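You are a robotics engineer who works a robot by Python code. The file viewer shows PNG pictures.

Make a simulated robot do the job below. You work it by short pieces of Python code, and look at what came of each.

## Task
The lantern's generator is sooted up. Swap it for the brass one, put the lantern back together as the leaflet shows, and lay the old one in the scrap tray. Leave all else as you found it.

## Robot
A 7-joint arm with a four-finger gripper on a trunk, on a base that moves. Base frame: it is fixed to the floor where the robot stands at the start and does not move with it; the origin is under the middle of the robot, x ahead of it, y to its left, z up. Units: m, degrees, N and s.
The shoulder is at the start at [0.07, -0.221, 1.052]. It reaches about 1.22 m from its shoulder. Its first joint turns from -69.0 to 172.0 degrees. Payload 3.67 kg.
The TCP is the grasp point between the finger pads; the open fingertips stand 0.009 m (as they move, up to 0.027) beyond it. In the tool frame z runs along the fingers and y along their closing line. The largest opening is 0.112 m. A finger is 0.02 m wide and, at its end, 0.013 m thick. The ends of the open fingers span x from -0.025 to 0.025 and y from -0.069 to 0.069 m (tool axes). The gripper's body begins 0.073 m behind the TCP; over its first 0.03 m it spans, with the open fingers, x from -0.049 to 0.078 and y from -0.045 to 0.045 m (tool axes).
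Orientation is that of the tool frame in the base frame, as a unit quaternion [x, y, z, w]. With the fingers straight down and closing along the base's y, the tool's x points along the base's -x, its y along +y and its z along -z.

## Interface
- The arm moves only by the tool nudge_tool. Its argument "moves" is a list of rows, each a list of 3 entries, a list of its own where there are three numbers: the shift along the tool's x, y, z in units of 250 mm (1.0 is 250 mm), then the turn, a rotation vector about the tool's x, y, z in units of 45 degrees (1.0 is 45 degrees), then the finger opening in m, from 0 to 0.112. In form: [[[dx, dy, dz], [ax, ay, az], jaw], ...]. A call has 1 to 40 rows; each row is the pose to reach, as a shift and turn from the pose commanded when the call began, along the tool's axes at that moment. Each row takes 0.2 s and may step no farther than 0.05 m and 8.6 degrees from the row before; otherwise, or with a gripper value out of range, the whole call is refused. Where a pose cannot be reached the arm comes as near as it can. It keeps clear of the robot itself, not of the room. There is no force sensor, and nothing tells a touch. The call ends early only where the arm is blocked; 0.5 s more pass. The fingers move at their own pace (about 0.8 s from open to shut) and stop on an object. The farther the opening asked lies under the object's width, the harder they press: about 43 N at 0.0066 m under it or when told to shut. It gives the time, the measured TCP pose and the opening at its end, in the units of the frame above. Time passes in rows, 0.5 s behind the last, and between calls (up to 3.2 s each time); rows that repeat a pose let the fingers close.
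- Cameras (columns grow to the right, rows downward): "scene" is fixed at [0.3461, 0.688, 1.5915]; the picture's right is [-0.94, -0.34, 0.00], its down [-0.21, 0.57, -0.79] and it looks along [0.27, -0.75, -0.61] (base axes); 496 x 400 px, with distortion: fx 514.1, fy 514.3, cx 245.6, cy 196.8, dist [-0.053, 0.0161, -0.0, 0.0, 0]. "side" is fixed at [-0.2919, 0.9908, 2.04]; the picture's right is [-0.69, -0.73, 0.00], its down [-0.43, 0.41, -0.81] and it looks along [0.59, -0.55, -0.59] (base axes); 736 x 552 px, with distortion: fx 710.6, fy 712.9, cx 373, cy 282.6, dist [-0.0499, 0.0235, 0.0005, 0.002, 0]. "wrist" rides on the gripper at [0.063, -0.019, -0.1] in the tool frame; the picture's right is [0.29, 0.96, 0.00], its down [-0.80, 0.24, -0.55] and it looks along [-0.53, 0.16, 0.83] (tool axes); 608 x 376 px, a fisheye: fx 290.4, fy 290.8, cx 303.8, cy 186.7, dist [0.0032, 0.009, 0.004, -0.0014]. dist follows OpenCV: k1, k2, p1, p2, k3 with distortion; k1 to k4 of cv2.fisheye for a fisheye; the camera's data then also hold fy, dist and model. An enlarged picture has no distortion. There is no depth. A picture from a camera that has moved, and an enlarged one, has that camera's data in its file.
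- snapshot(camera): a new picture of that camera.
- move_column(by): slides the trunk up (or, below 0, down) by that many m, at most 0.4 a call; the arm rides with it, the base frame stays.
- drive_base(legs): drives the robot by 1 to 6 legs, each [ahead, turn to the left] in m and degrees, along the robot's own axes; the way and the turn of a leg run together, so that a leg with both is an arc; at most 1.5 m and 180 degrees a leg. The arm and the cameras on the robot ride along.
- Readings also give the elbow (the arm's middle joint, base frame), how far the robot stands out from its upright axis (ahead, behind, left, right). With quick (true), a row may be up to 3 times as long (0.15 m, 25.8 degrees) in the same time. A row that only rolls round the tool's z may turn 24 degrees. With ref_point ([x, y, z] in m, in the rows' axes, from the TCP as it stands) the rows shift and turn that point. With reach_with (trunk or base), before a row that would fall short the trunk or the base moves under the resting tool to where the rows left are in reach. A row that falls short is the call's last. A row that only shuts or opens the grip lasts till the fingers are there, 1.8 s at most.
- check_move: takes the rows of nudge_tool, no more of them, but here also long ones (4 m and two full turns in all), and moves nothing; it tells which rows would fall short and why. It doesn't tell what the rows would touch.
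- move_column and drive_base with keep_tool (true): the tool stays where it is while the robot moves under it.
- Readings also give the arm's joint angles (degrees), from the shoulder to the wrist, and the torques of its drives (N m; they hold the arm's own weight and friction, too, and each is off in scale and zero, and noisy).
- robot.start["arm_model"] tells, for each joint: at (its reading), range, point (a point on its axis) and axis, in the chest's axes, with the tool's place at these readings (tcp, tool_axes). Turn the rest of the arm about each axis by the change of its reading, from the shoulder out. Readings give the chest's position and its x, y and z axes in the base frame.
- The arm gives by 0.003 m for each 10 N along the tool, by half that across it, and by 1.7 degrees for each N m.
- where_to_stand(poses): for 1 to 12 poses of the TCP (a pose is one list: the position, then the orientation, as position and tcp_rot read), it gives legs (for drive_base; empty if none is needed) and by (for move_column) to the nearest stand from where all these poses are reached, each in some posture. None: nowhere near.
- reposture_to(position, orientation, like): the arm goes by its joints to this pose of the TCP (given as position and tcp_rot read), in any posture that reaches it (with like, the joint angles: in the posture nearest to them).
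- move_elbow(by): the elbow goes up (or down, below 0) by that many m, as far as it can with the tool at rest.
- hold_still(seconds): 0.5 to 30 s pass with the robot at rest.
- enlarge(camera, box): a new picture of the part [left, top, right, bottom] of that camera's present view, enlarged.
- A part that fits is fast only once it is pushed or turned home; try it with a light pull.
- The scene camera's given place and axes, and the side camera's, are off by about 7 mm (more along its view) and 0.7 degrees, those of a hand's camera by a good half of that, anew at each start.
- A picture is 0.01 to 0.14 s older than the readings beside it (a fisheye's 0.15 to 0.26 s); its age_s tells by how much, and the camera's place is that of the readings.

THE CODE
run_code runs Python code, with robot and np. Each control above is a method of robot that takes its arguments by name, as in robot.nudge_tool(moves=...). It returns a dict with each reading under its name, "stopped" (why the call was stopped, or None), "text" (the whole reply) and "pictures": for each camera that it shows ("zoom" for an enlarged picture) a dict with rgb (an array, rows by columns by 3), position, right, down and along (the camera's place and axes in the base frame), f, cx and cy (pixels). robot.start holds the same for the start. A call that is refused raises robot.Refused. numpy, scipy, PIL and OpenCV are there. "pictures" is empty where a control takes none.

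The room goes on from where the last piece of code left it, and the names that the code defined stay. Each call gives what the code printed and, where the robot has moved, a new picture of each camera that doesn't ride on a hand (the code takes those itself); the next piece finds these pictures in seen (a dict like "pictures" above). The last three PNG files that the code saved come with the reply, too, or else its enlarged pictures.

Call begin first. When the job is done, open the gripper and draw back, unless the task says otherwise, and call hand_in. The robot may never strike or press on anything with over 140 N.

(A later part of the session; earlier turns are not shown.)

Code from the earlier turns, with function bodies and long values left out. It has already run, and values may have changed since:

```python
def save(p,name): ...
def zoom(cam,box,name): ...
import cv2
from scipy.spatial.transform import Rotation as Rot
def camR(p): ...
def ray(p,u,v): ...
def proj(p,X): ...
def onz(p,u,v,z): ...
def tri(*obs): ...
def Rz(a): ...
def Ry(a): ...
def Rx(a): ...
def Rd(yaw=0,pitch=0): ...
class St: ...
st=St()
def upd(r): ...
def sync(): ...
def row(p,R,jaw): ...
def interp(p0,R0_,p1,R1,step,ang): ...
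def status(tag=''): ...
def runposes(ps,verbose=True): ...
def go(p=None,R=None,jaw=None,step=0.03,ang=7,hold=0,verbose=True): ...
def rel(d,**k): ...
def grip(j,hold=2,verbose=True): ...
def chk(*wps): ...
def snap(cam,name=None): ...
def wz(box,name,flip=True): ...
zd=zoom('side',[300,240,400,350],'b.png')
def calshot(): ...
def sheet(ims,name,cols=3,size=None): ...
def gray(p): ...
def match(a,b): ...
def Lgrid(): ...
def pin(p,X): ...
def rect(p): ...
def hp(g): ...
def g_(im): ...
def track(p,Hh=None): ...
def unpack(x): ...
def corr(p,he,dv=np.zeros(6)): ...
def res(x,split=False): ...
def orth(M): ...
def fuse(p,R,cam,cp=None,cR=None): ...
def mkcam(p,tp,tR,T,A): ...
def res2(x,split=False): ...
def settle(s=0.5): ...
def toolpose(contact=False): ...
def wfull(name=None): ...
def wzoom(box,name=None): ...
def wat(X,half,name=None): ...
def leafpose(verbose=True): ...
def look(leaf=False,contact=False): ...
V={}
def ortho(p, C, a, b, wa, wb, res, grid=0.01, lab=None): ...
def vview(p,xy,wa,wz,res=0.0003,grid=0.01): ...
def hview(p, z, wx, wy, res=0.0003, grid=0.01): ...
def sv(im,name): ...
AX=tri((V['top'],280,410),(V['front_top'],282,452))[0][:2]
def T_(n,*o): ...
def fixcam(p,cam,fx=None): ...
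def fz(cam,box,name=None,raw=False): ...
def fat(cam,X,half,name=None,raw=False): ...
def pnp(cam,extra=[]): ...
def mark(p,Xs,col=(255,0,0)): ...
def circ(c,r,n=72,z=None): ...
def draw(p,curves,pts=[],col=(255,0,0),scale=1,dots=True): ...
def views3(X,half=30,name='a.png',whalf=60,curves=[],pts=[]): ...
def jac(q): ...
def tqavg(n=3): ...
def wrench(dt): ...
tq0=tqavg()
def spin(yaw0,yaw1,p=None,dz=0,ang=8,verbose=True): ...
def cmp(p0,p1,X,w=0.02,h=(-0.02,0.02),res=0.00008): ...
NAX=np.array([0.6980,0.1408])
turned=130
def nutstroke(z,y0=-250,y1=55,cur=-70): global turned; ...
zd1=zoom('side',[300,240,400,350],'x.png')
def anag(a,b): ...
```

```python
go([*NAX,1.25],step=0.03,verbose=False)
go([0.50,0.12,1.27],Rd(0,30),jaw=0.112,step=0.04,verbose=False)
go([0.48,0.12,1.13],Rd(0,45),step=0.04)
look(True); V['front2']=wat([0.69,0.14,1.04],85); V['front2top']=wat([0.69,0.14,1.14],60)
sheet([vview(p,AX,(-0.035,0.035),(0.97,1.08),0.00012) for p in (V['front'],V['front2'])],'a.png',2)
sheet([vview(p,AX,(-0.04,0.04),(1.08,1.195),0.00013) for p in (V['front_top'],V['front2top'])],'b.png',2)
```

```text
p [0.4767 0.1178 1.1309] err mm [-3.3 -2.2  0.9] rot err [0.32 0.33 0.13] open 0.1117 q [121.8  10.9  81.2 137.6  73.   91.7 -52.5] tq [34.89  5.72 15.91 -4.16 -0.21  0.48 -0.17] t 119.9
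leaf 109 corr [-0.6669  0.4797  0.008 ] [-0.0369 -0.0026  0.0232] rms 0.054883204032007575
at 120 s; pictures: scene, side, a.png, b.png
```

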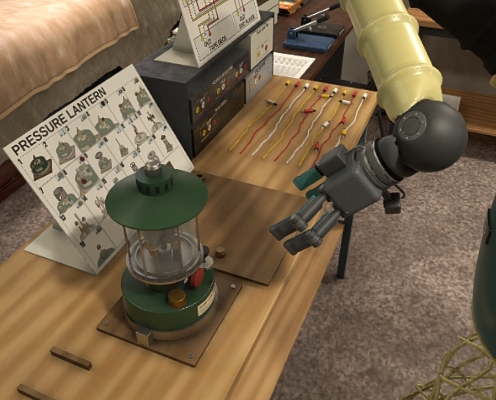

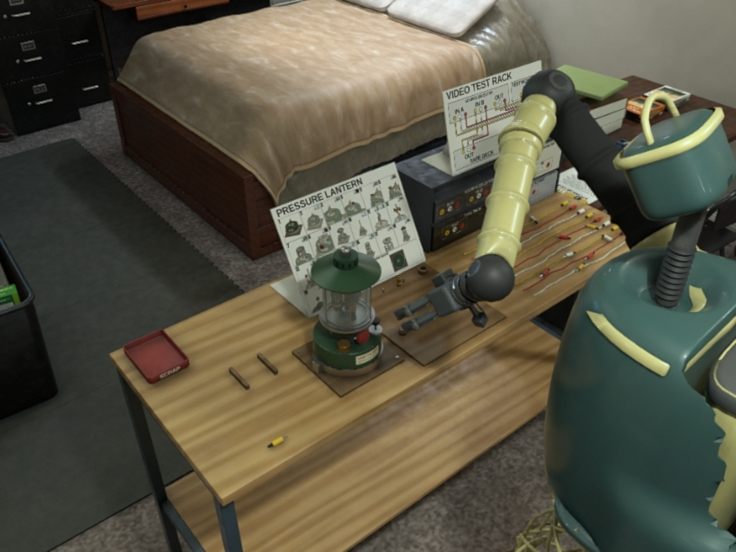

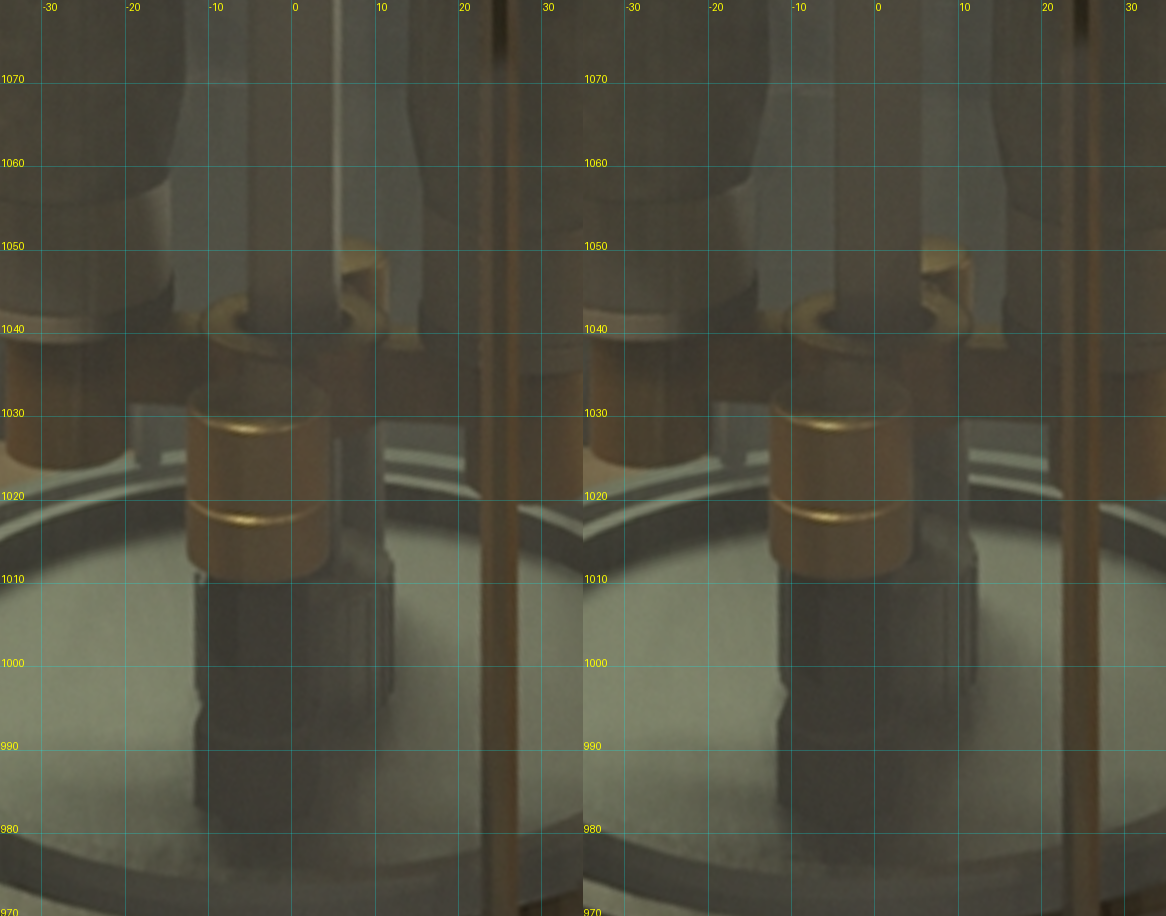

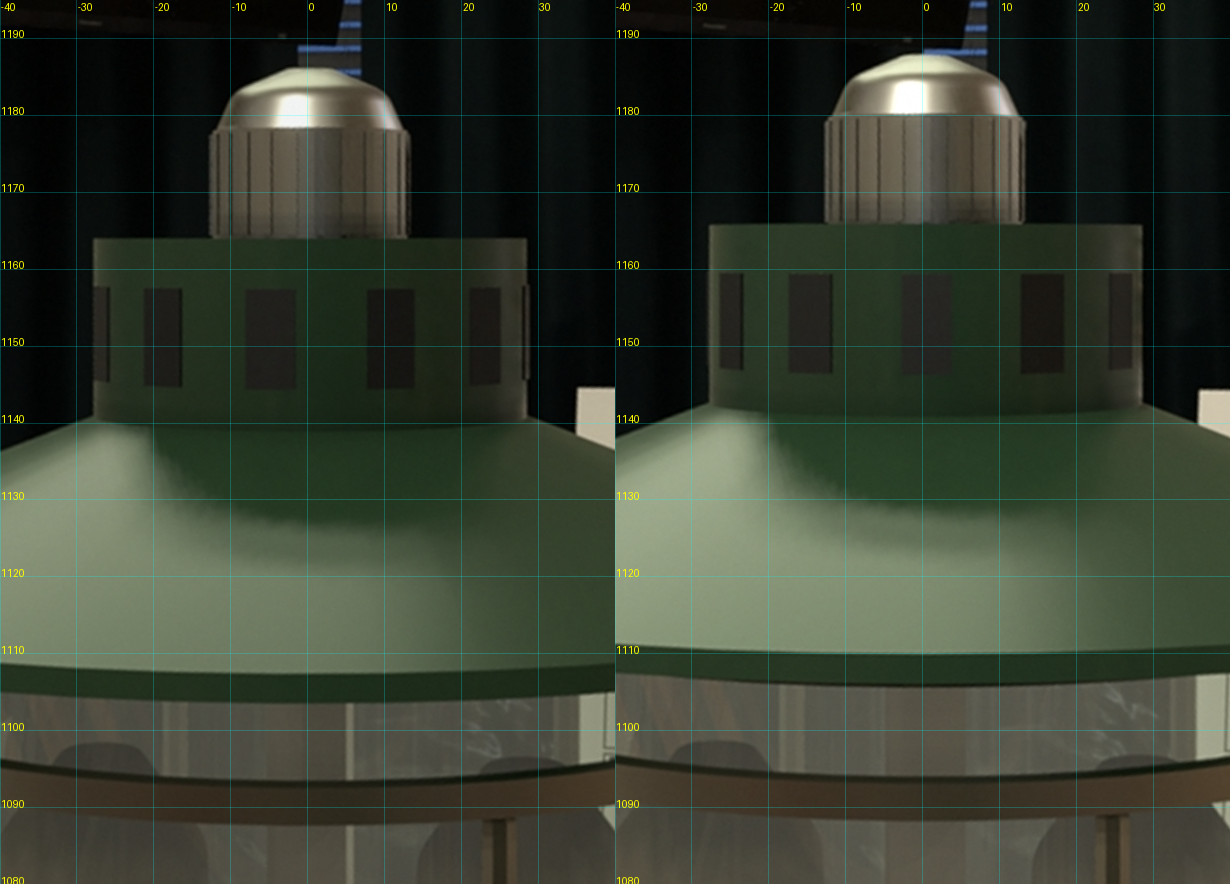

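```python
go([0.50,0.12,1.27],Rd(0,30),jaw=0.046,step=0.04,verbose=False)
go([*NAX,1.26],Rd(55),step=0.04,verbose=False)
go([*NAX,1.1955],step=0.015,hold=3)
look(); print(st.tp); tq0=tqavg()
grip(0.018,hold=4)
for a,b in [(55,-45),(-45,-145),(-145,-245)]:
    spin(a,b,dz=-0.00035,ang=10)
turned-=300
grip(0.046,hold=3)
spin(-245,55,p=[*NAX,1.1945],ang=15); settle(1.0); status()
views3([*AX,1.18],name='a.png'); print(turned)
```

```text
p [0.6972 0.1414 1.1952] err mm [-0.8  0.6 -0.3] rot err [-0.    0.26  0.03] open 0.0464 q [ 106.5   14.4   93.1   90.6  106.4   96.9 -157.5] tq [50.34  5.81 21.21 -2.78  0.64 -0.17 -0.25] t 125.6
[0.6976 0.1407 1.1955]
 p [0.6977 0.1403 1.1961] err mm [-0.3 -0.5  0.6] rot err [0.15 0.21 0.03] open 0.0221 q [ 106.5   14.5   93.1   90.6  106.3   96.8 -157.6] tq [50.39  4.6  21.32 -1.49  1.28 -0.21 -0.09] t 129.1
yaw -45 p [0.6976 0.1408 1.1957] err mm [-0.4  0.   0.6] rot err [ 0.26  0.02 -0.18] open 0.0221 q [113.8  14.4  83.7  90.8 113.   89.4 -59.8] tq [48.99  6.12 19.69 -3.41  1.15  0.26 -0.28] t 131.4
yaw -145 p [0.6978 0.1406 1.1957] err mm [-0.2 -0.2  0.9] rot err [ 0.14 -0.07 -0.34] open 0.0221 q [124.3  11.9  70.1  90.7 123.8  79.5  34.9] tq [47.52  6.96 18.79 -6.11  1.14  0.15 -0.27] t 133.8
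yaw -245 p [0.6977 0.1404 1.1952] err mm [-0.3 -0.4  0.8] rot err [ 0.1  -0.06 -0.25] open 0.0218 q [136.5   5.4  53.5  90.7 140.5  68.6 124.5] tq [43.69 10.3  15.5  -8.97  1.24  0.14 -0.2 ] t 136.1
 p [0.6975 0.1397 1.1954] err mm [-0.5 -1.1  1. ] rot err [0.22 0.13 0.  ] open 0.0458 q [136.5   5.4  53.5  90.7 140.5  68.6 124.3] tq [ 44.45  12.34  14.09 -11.11   0.56  -0.23  -0.24] t 137.2
yaw 55 p [0.6979 0.1393 1.1951] err mm [-0.1 -1.5  0.6] rot err [0.1  0.05 0.03] open 0.0458 q [ 106.3   14.4   93.4   90.5  106.1   97.1 -157.7] tq [51.42  4.77 21.89 -2.26  0.61 -0.33 -0.09] t 142.2
 p [0.6974 0.1398 1.195 ] err mm [-0.6 -1.   0.5] rot err [0.05 0.15 0.13] open 0.0458 q [ 106.4   14.4   93.3   90.6  106.1   97.1 -157.5] tq [50.94  5.68 22.31 -2.43  0.61 -0.11 -0.16] t 143.2
135
at 143 s; pictures: scene, side, a.png
```

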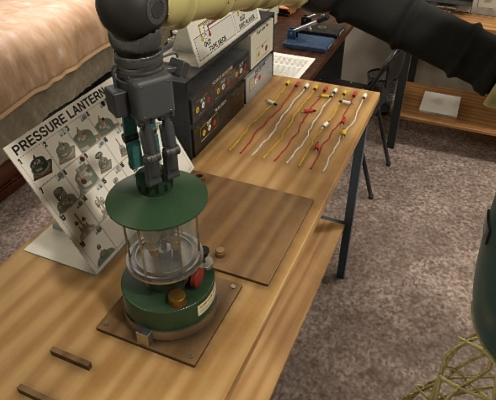

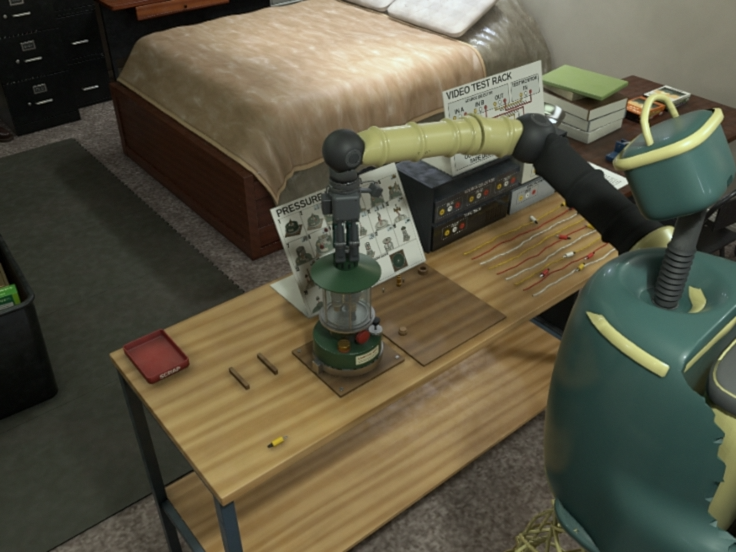

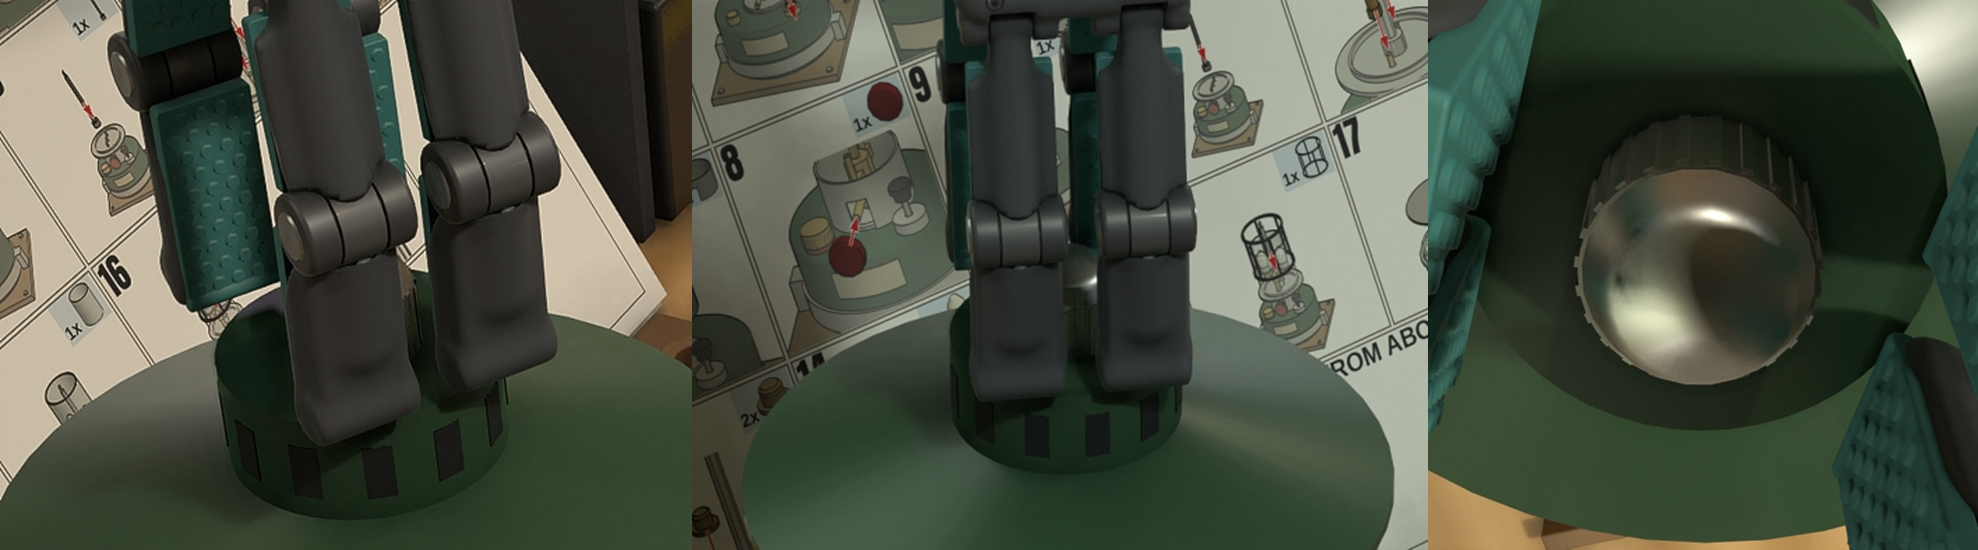

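```python
def unwrap(p,ax,r,z0,z1,a0,a1,na=360,nz=120):
    a,z=np.meshgrid(np.radians(np.linspace(a0,a1,na)),np.linspace(z1,z0,nz))
    X=np.stack([ax[0]+r*np.cos(a),ax[1]+r*np.sin(a),z],-1); m=pin(p,X).astype('float32')
    return cv2.remap(np.asarray(p['rgb']),m[...,0],m[...,1],cv2.INTER_CUBIC)
def hoodang(p):
    U=unwrap(p,AX,0.0283,1.146,1.152,78,168,360,10).astype(float); s=(U[...,1]/(U[...,0]+U[...,2]+1)).mean(0)
    a=np.linspace(78,168,360); c=np.sum(-(s-s.mean())*np.exp(1j*np.radians(a)*12)); return np.degrees(np.angle(c))/12%30
print('start',hoodang(V['nut0'][0]),'now',hoodang(st.v3[0]))
def t7(n=3):
    T=tqavg(n); return T[6]
grip(0.018,hold=4); print(t7())
yaw=55
for nxt in [0,-40,-55,-62,-68,-71,-74,-77,-80,-83,-86]:
    ok=spin(yaw,nxt,dz=(nxt-yaw)/360*0.00125,ang=6,verbose=False); yaw=nxt; t=t7()
    e=Rot.from_matrix(st.R@st.cR.T).as_rotvec(degrees=True)[2]
    print(nxt,'hood',round(hoodang(fat('scene',[*AX,1.16],30)),1),'t7',round(t,2),'lag',round(e,2),'open',st.open,'z',st.p[2])
    if not ok or abs(t+0.17)>0.3: break
```

```text
start 27.2583566221302 now 5.262779069173795
 p [0.6979 0.1409 1.1951] err mm [-0.1  0.1  0.6] rot err [0.   0.   0.03] open 0.0227 q [ 106.4   14.4   93.4   90.6  106.1   97.1 -157.4] tq [48.96  3.52 20.72 -1.14  1.4  -0.07 -0.25] t 144.5
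-0.14666666666666667
0 hood 12.5 t7 -0.16 lag 0.0 open 0.0223 z 1.1949
-40 hood 3.4 t7 -0.12 lag 0.38 open 0.0223 z 1.1951
-55 hood 17.7 t7 -0.17 lag -0.28 open 0.0223 z 1.1951
-62 hood 11.0 t7 -0.15 lag -0.01 open 0.0223 z 1.195
-68 hood 6.0 t7 -0.09 lag -0.14 open 0.0223 z 1.195
-71 hood 3.5 t7 -0.13 lag -0.04 open 0.0223 z 1.195
-74 hood 3.4 t7 -0.09 lag 0.01 open 0.022 z 1.1949
-77 hood 0.8 t7 -0.1 lag -0.25 open 0.022 z 1.1949
-80 hood 28.5 t7 -0.12 lag 0.14 open 0.022 z 1.1949
-83 hood 25.7 t7 -0.11 lag -0.11 open 0.022 z 1.1948
-86 hood 23.3 t7 -0.05 lag -0.27 open 0.022 z 1.1948
at 172 s; pictures: scene, side, 346_zoom.png, 351_zoom.png, 356_zoom.png
```

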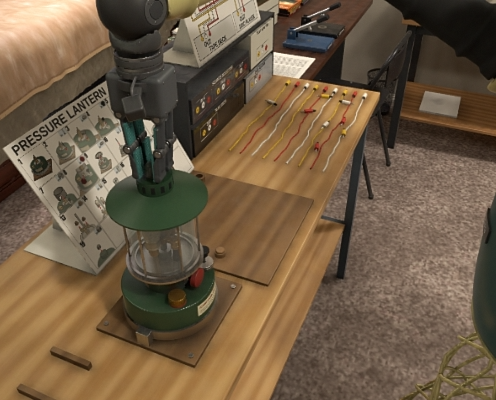

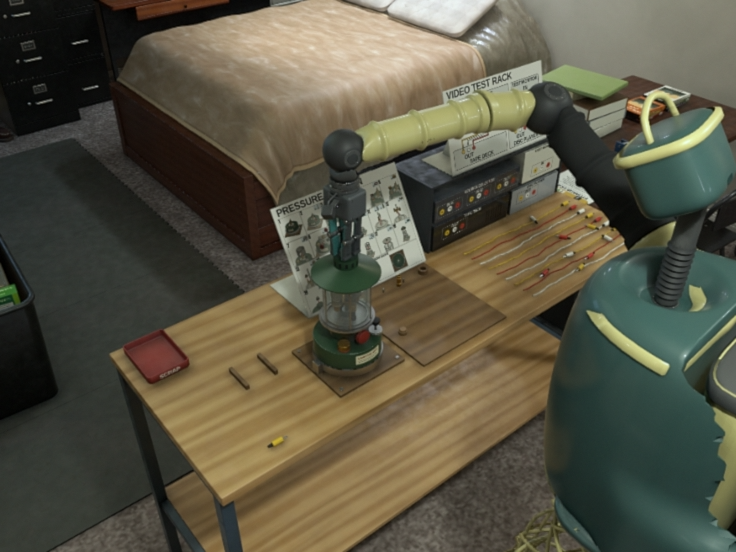

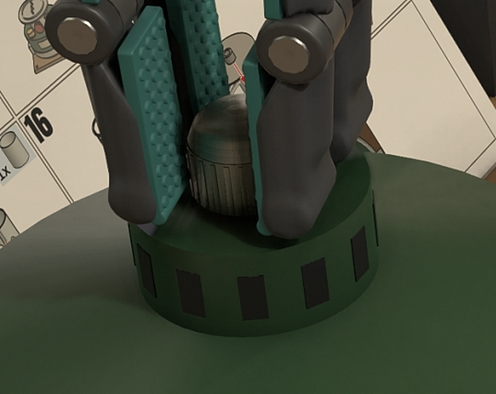

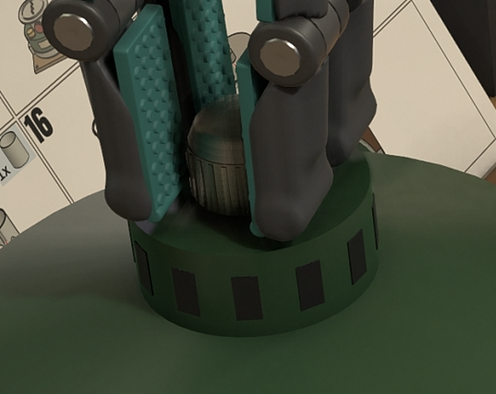

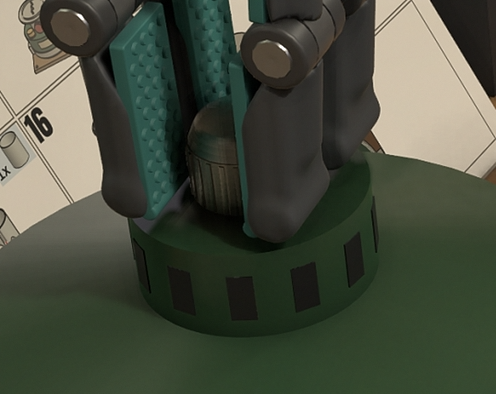

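```python
for nxt in range(-90,-150,-4):
    ok=spin(yaw,nxt,ang=4,verbose=False); yaw=nxt; t=t7()
    e=Rot.from_matrix(st.R@st.cR.T).as_rotvec(degrees=True)[2]
    print(nxt,'hood',round(hoodang(fat('scene',[*AX,1.16],30)),1),'t7',round(t,2),'lag',round(e,2),'open',st.open,'z',st.p[2])
    if not ok or abs(t+0.17)>0.3: break
toolpose(True); views3([*AX,1.18],name='a.png')
```

```text
-90 hood 20.1 t7 -0.07 lag 0.08 open 0.0214 z 1.1948
-94 hood 16.8 t7 -0.05 lag 0.11 open 0.0214 z 1.1948
-98 hood 15.4 t7 -0.08 lag 0.13 open 0.0214 z 1.1947
-102 hood 12.3 t7 -0.08 lag -0.18 open 0.0214 z 1.1946
-106 hood 12.0 t7 -0.07 lag 0.31 open 0.0214 z 1.1939
-110 hood 9.6 t7 -0.08 lag 0.21 open 0.0214 z 1.1939
-114 hood 7.0 t7 -0.08 lag -0.24 open 0.0214 z 1.1938
-118 hood 4.3 t7 -0.06 lag -0.15 open 0.0214 z 1.1938
-122 hood 2.0 t7 -0.13 lag -0.0 open 0.0211 z 1.1937
-126 hood 0.9 t7 -0.08 lag 0.0 open 0.0218 z 1.1937
-130 hood 29.1 t7 -0.09 lag 0.16 open 0.0218 z 1.1937
-134 hood 27.0 t7 -0.03 lag 0.16 open 0.0218 z 1.1937
-138 hood 25.1 t7 -0.08 lag -0.16 open 0.0218 z 1.1936
-142 hood 23.7 t7 -0.06 lag 0.28 open 0.0218 z 1.1936
-146 hood 21.3 t7 -0.04 lag -0.17 open 0.0218 z 1.1936
at 202 s; pictures: scene, side, a.png
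```

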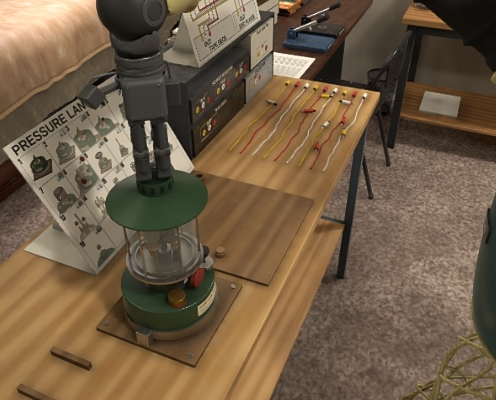

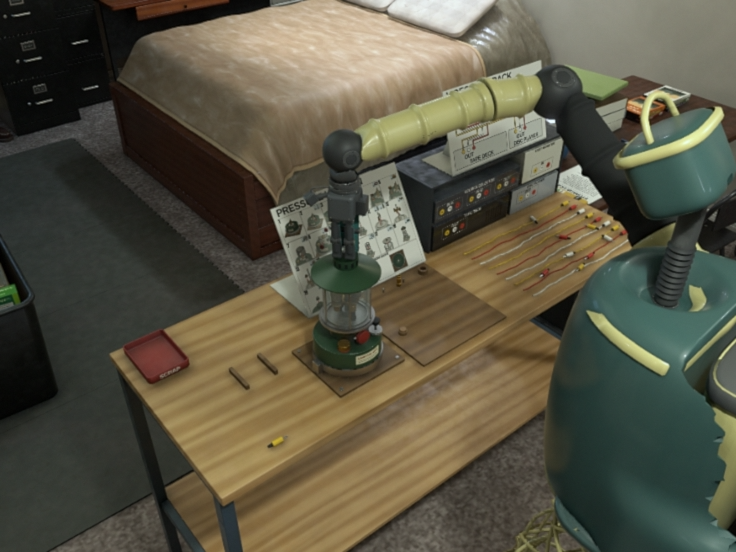

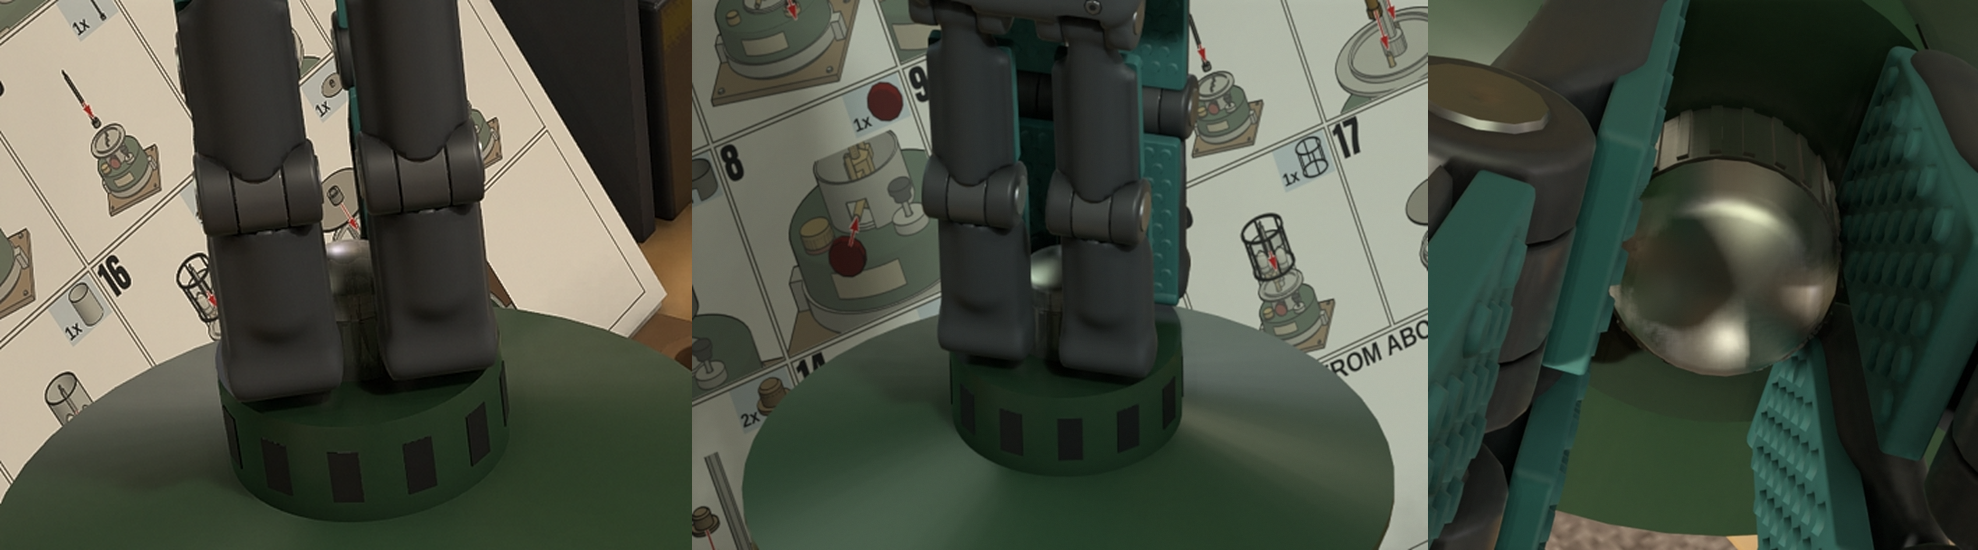

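```python
grip(0.0,hold=2); tq0=tqavg(); toolpose(True); z0=st.tp[2]; print(z0,st.cp)
base=st.cp.copy()
for dz in [0.003,0.005,0.007,0.009,0.011]:
    go(base+[0,0,dz],step=0.001,verbose=False); F_=wrench(tqavg(2)-tq0); toolpose(True)
    print(dz,'rise',round((st.tp[2]-z0)*1000,2),'F',F_,st.open)
    if st.tp[2]-z0>0.002: break
views3([*AX,1.18],name='a.png')
```

```text
p [0.6981 0.1406 1.1936] err mm [ 0.1 -0.2 -0.4] rot err [-0.04 -0.25  0.08] open 0.0214 q [123.7  12.1  70.8  90.8 123.   80.   36.1] tq [46.07  6.52 19.44 -5.32  1.42  0.07 -0.19] t 202.5
1.1938371894893187 [0.698  0.1408 1.194 ]
0.003 rise 0.02 F [ 0.4252 -0.3296  6.072  -0.0442  0.0261  0.0098] 0.0214
0.005 rise -0.01 F [ 1.3751  1.1788 14.2383 -0.0186 -0.2658  0.0917] 0.0214
0.007 rise -0.85 F [ 3.9689  1.7727 20.7948  0.0092 -0.1456  0.0218] 0.0214
0.009 rise 0.96 F [ 2.5985  1.4886 24.3467  0.2662 -0.6222 -0.0934] 0.0214
0.011 rise 3.75 F [ 4.3723  2.3172 24.0266  0.0554 -0.2255 -0.0818] 0.0216
at 212 s; pictures: scene, side, a.png
```

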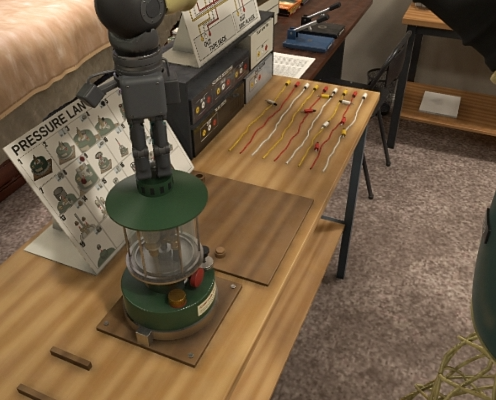

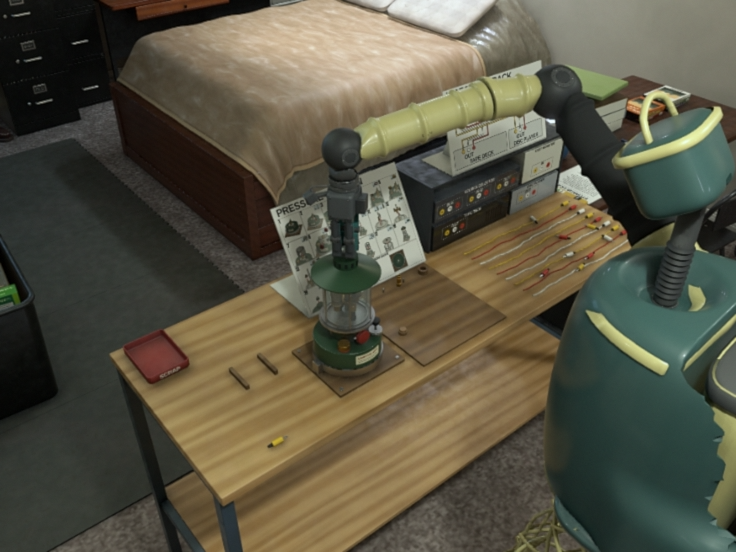

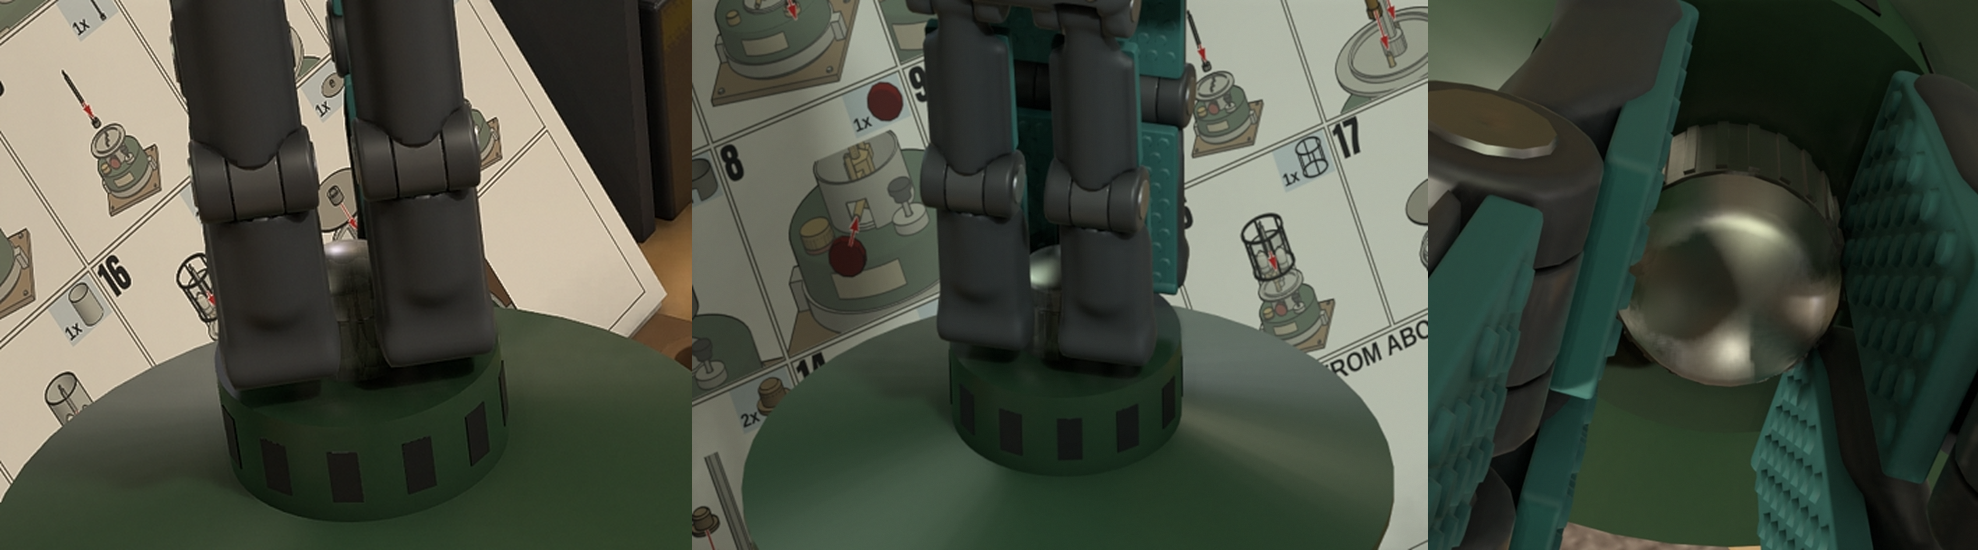

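```python
go([*NAX,1.1975],step=0.002,verbose=False)
grip(0.046,hold=3,verbose=False)
spin(-146,-90,p=[*NAX,1.1925],ang=10); settle(1.0)
def strip():
    a=fat('scene',[*AX,1.16],30); b=fat('side',[*AX,1.01],25)
    U1=unwrap(a,AX,0.0128,1.164,1.18,60,180,480,80); U2=unwrap(a,AX,0.0283,1.143,1.163,60,180,480,50)
    U3=unwrap(b,AX,0.0115,0.995,1.03,80,200,480,130)
    return np.vstack([np.clip(U1*2.0,0,255),np.clip(U2*2.0,0,255),np.clip((U3-30.)*3,0,255)]).astype('uint8'),hoodang(a)
ims=[]; s,h=strip(); ims.append(s); print('open',h)
grip(0.0,hold=3); s,h=strip(); ims.append(s); print('gripped',h)
yaw=-90
for nxt in [-86,-82,-78,-74,-70,-66,-62]:
    ok=spin(yaw,nxt,ang=4,verbose=False); yaw=nxt; t=st.tq[6]
    s,h=strip(); ims.append(s)
    print(nxt,'hood',round(h,1),'t7',round(t,2),'open',st.open,'z',st.p[2])
sheet(ims,'a.png',3)
```

```text
yaw -90 p [0.6978 0.1404 1.1938] err mm [-0.2 -0.4  1.3] rot err [ 0.   -0.16  0.16] open 0.0463 q [117.7  13.7  78.5  90.9 116.7  85.6 -17. ] tq [49.25  6.39 19.66 -6.12  0.66 -0.23 -0.1 ] t 215.9
open 21.32830937425522
 p [0.6987 0.1406 1.1932] err mm [ 0.7 -0.2  0.7] rot err [ 0.16  0.   -0.  ] open 0.0211 q [117.7  13.7  78.5  90.9 116.7  85.5 -16.7] tq [48.14  6.23 19.95 -4.46  1.05  0.28 -0.18] t 218.3
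gripped 21.42194295247498
-86 hood 24.8 t7 -0.39 open 0.0211 z 1.1932
-82 hood 28.7 t7 -0.36 open 0.0211 z 1.1933
-78 hood 2.2 t7 -0.13 open 0.0211 z 1.1933
-74 hood 6.4 t7 -0.38 open 0.0211 z 1.1933
-70 hood 10.2 t7 -0.27 open 0.0211 z 1.1933
-66 hood 14.0 t7 -0.17 open 0.0211 z 1.1933
-62 hood 17.9 t7 -0.18 open 0.0211 z 1.1933
at 222 s; pictures: scene, side, a.png
```

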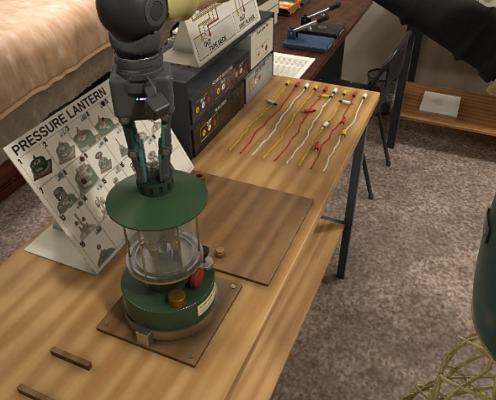

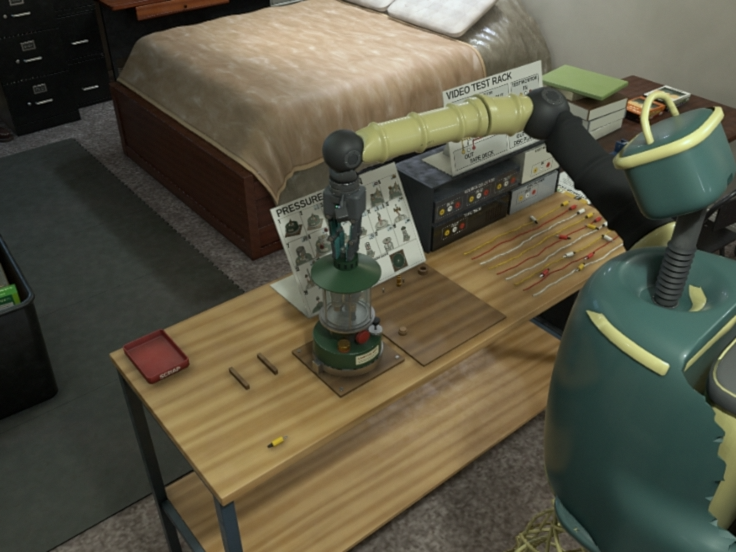

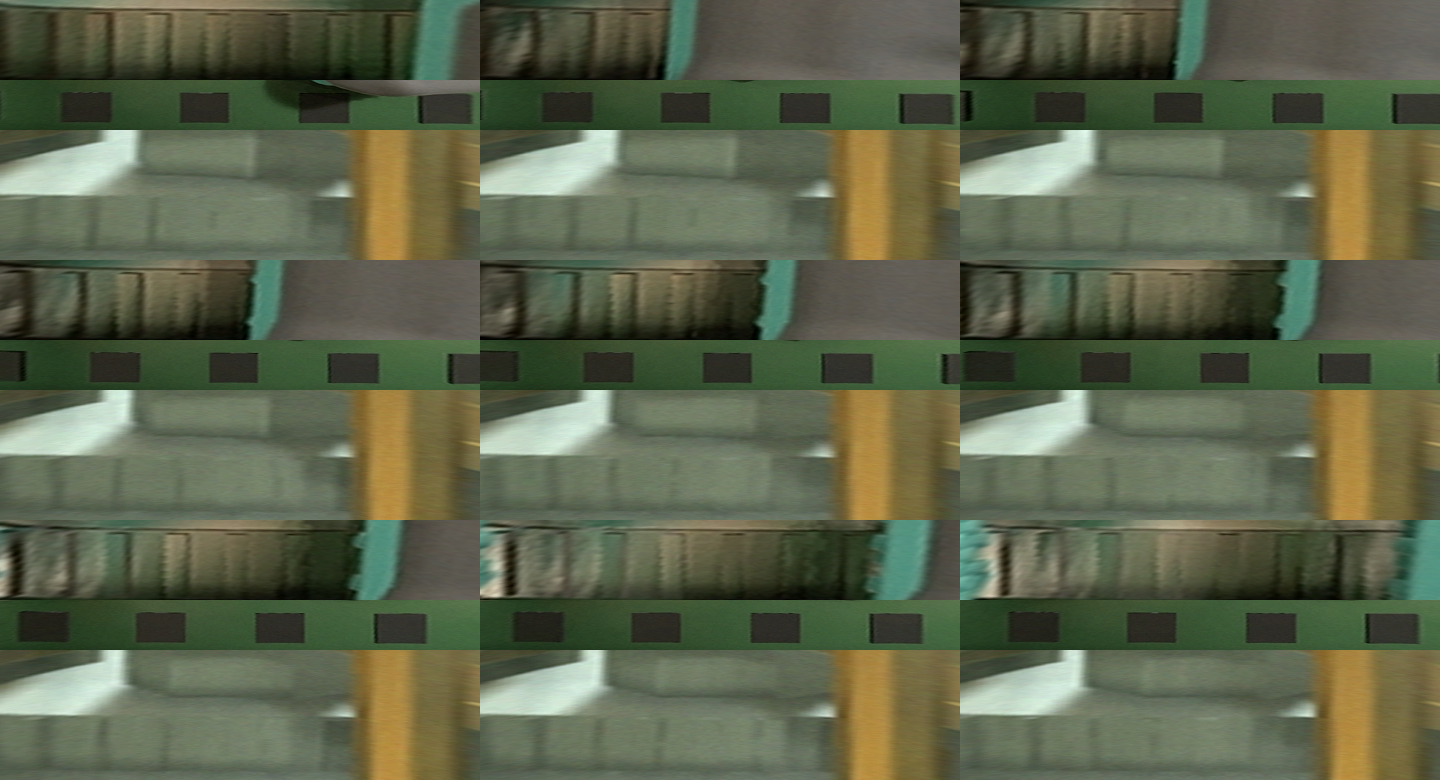

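```python
grip(0.046,hold=3,verbose=False)
spin(-62,-70,p=[*NAX,1.1935],ang=10); look(); views3([*AX,1.18],name='x.png')
def mkstrip(a,b):
    U1=unwrap(a,AX,0.0128,1.164,1.18,60,180,960,80); U2=unwrap(a,AX,0.0283,1.143,1.163,60,180,960,50)
    U3=unwrap(b,AX,0.0115,0.995,1.03,80,200,960,130)
    return np.vstack([np.clip(U1*2.0,0,255),np.clip(U2*2.0,0,255),np.clip((U3-30.)*3,0,255)]).astype('uint8')
b1=fz('side',[300,240,400,350]); 
sheet([mkstrip(V['nut0'][0],fixcam(zd,'side')),mkstrip(st.v3[0],b1)],'a.png',1)
print(hoodang(V['nut0'][0]),hoodang(st.v3[0]))
sheet([hview(p,1.178,(AX[0]-0.035,AX[0]+0.035),(AX[1]-0.035,AX[1]+0.035),0.0001,0) for p in (V['nut0'][2],st.v3[2])],'b.png',2)
```

```text
yaw -70 p [0.697  0.1402 1.1933] err mm [-1.  -0.6 -0.2] rot err [0.16 0.03 0.2 ] open 0.0464 q [115.9  14.   80.8  91.  115.   87.3 -35.8] tq [49.31  7.33 19.91 -4.9   0.58 -0.32 -0.17] t 224.1
27.2583566221302 18.1167769919127
at 225 s; pictures: scene, side, x.png, a.png, b.png
```

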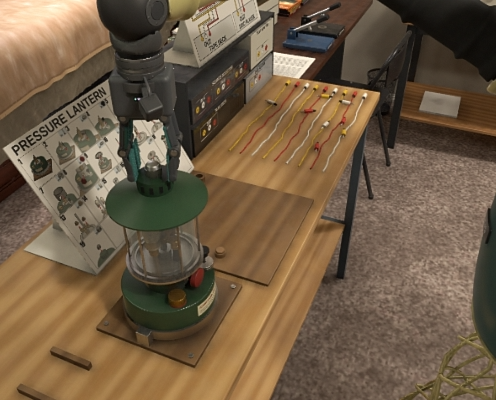

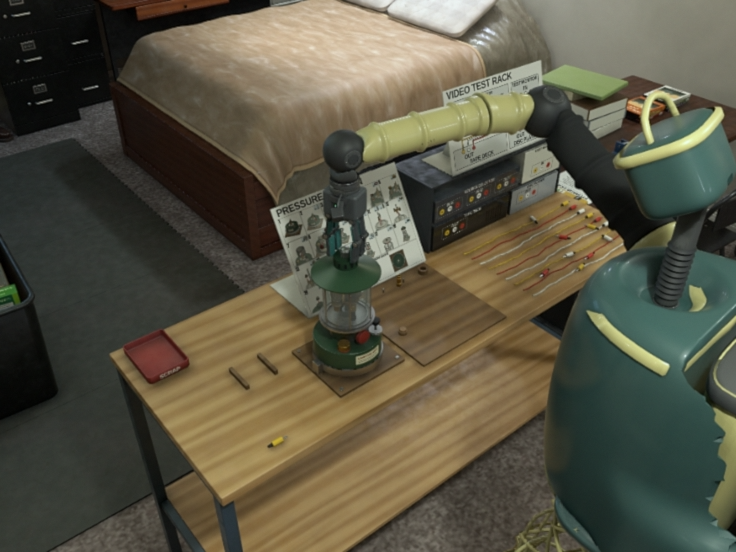

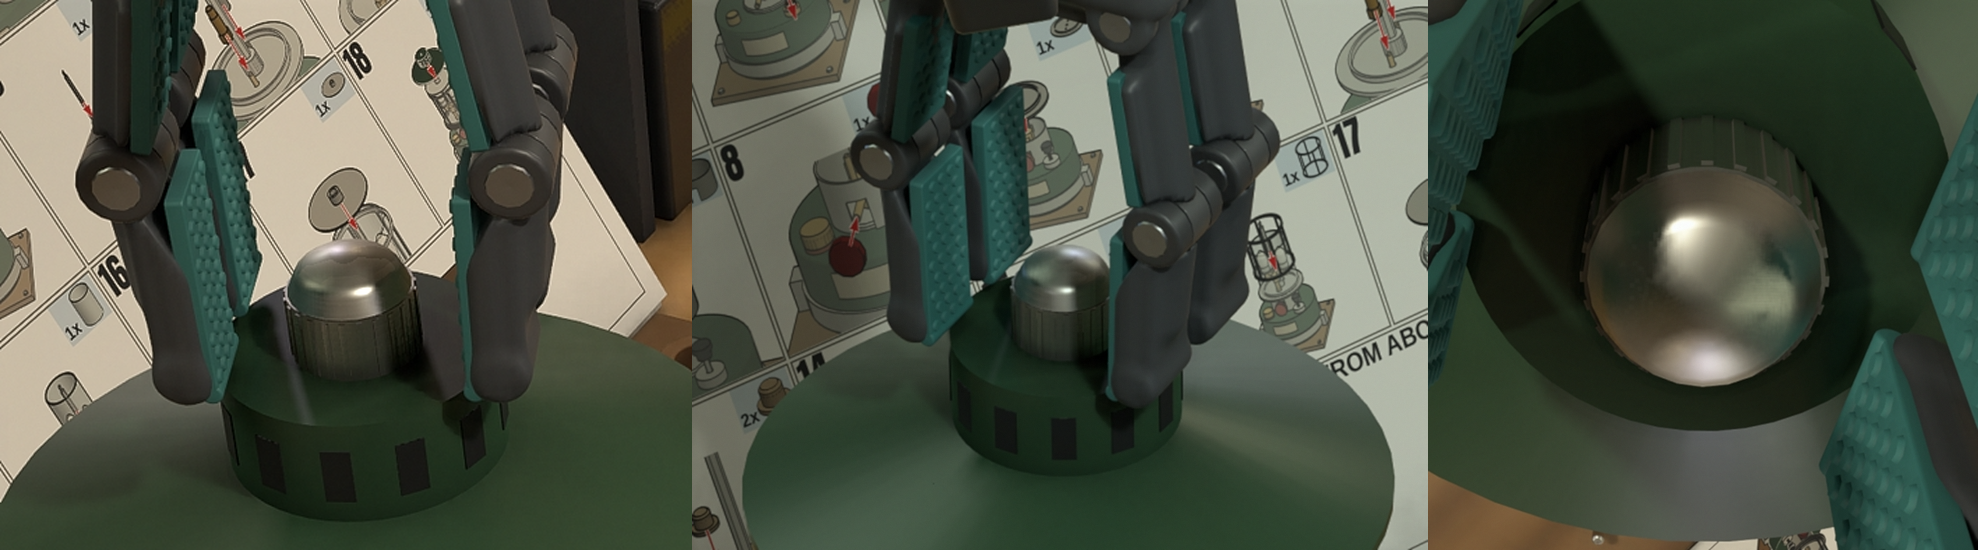

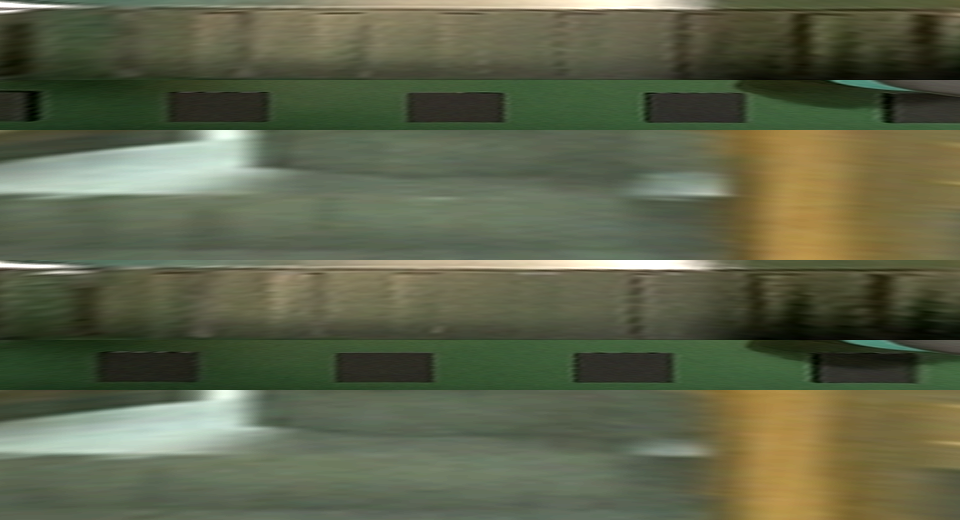

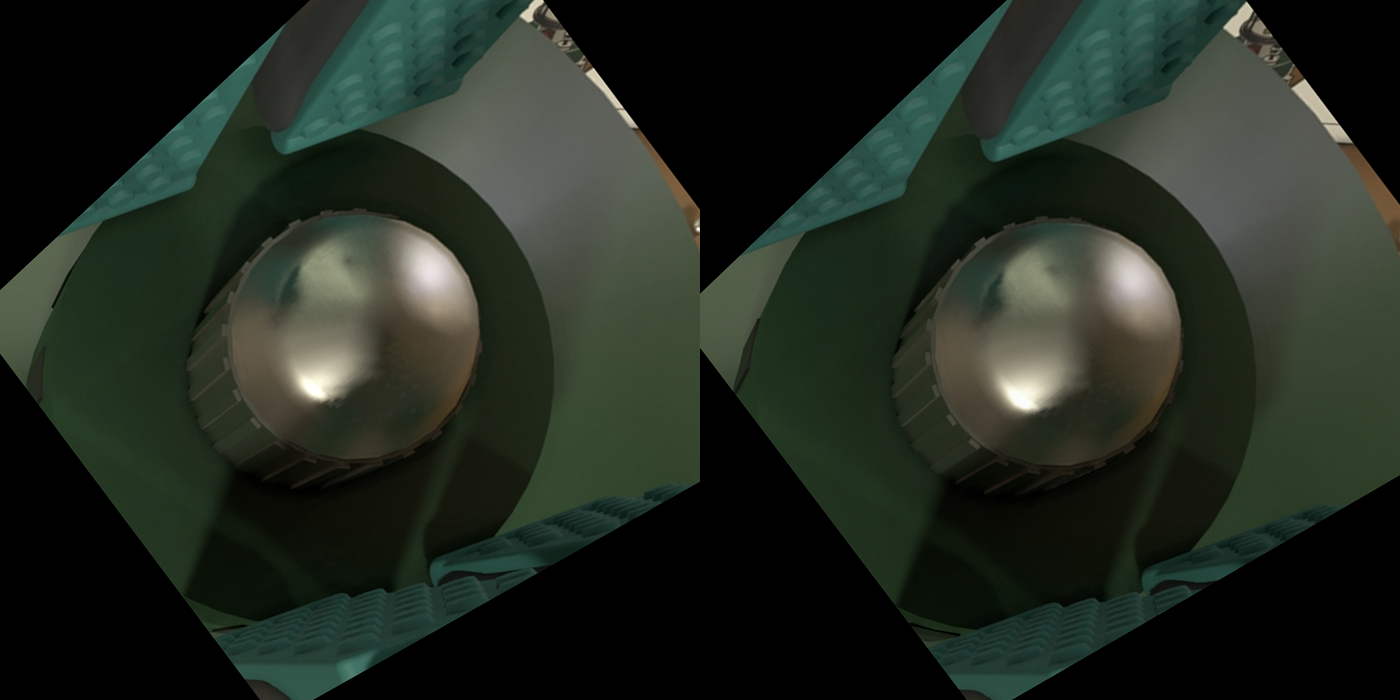

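```python
def phase(s,a,n):
    s=s-np.polyval(np.polyfit(a,s,3),a); w=np.hanning(len(a)); c=np.sum(-s*w*np.exp(1j*np.radians(a)*n)); return round(np.degrees(np.angle(c))/n%(360/n),1),round(abs(c)/w.sum(),2)
def rodang():
    b=fat('side',[*AX,1.01],25); U=unwrap(b,AX,0.0115,0.997,1.009,82,150,272,40).astype(float).mean((0,2))
    return phase(U,np.linspace(82,150,272),24),unwrap(b,AX,0.0115,0.995,1.03,80,200,480,130)
def track3():
    a=fat('scene',[*AX,1.16],30); ra,U3=rodang()
    U=unwrap(a,AX,0.0128,1.166,1.176,80,165,340,30).astype(float).mean((0,2)); na=phase(U,np.linspace(80,165,340),24)
    U1=unwrap(a,AX,0.0128,1.164,1.18,60,180,480,80); U2=unwrap(a,AX,0.0283,1.143,1.163,60,180,480,50)
    print('   nut',na,'hood',round(hoodang(a),1),'rod',ra,'t7',st.tq[6],'open',st.open)
    return np.vstack([np.clip(U1*2.0,0,255),np.clip(U2*2.0,0,255),np.clip((U3-30.)*3,0,255)]).astype('uint8')
grip(0.078,hold=3,verbose=False)
spin(-70,-45,p=[*NAX,1.171],ang=5); settle(1.0); 
ims=[track3()]
grip(0.045,hold=4); ims.append(track3())
yaw=-45
for nxt in [-49,-53,-57,-61,-65,-69,-73]:
    ok=spin(yaw,nxt,ang=4,verbose=False); yaw=nxt; print(nxt); ims.append(track3())
sheet(ims,'a.png',3)
```

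```text
yaw -45 p [0.6965 0.1398 1.1699] err mm [-1.5 -1.  -1.1] rot err [0.3  0.12 0.33] open 0.0784 q [112.1  14.6  83.4  92.  111.4  88.4 -59.4] tq [50.25  6.06 21.23 -4.06  0.51 -0.38 -0.13] t 227.2
   nut (np.float64(3.7), np.float64(0.5)) hood 17.9 rod (np.float64(9.7), np.float64(0.4)) t7 -0.14 open 0.0784
 p [0.6974 0.1404 1.1714] err mm [-0.6 -0.4  0.4] rot err [0.26 0.02 0.23] open 0.0544 q [112.1  14.6  83.4  91.9 111.3  88.3 -59.4] tq [49.58  6.09 20.79 -3.43  0.97  0.38 -0.14] t 229.5
   nut (np.float64(4.4), np.float64(0.56)) hood 17.7 rod (np.float64(9.6), np.float64(0.41)) t7 -0.14 open 0.0544
-49
   nut (np.float64(0.7), np.float64(0.48)) hood 13.9 rod (np.float64(5.6), np.float64(0.49)) t7 -0.01 open 0.0544
-53
   nut (np.float64(11.8), np.float64(0.52)) hood 10.5 rod (np.float64(1.6), np.float64(0.56)) t7 -0.01 open 0.0544
-57
   nut (np.float64(7.6), np.float64(0.5)) hood 6.8 rod (np.float64(13.2), np.float64(0.49)) t7 -0.04 open 0.0544
-61
   nut (np.float64(4.6), np.float64(0.51)) hood 3.4 rod (np.float64(9.4), np.float64(0.39)) t7 0.0 open 0.0544
-65
   nut (np.float64(0.5), np.float64(0.43)) hood 29.5 rod (np.float64(4.8), np.float64(0.47)) t7 -0.04 open 0.0544
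-69
   nut (np.float64(11.6), np.float64(0.46)) hood 25.8 rod (np.float64(1.4), np.float64(0.61)) t7 -0.01 open 0.0544
-73
   nut (np.float64(6.7), np.float64(0.4)) hood 22.4 rod (np.float64(13.2), np.float64(0.53)) t7 0.07 open 0.0544
at 233 s; pictures: scene, side, a.png
```

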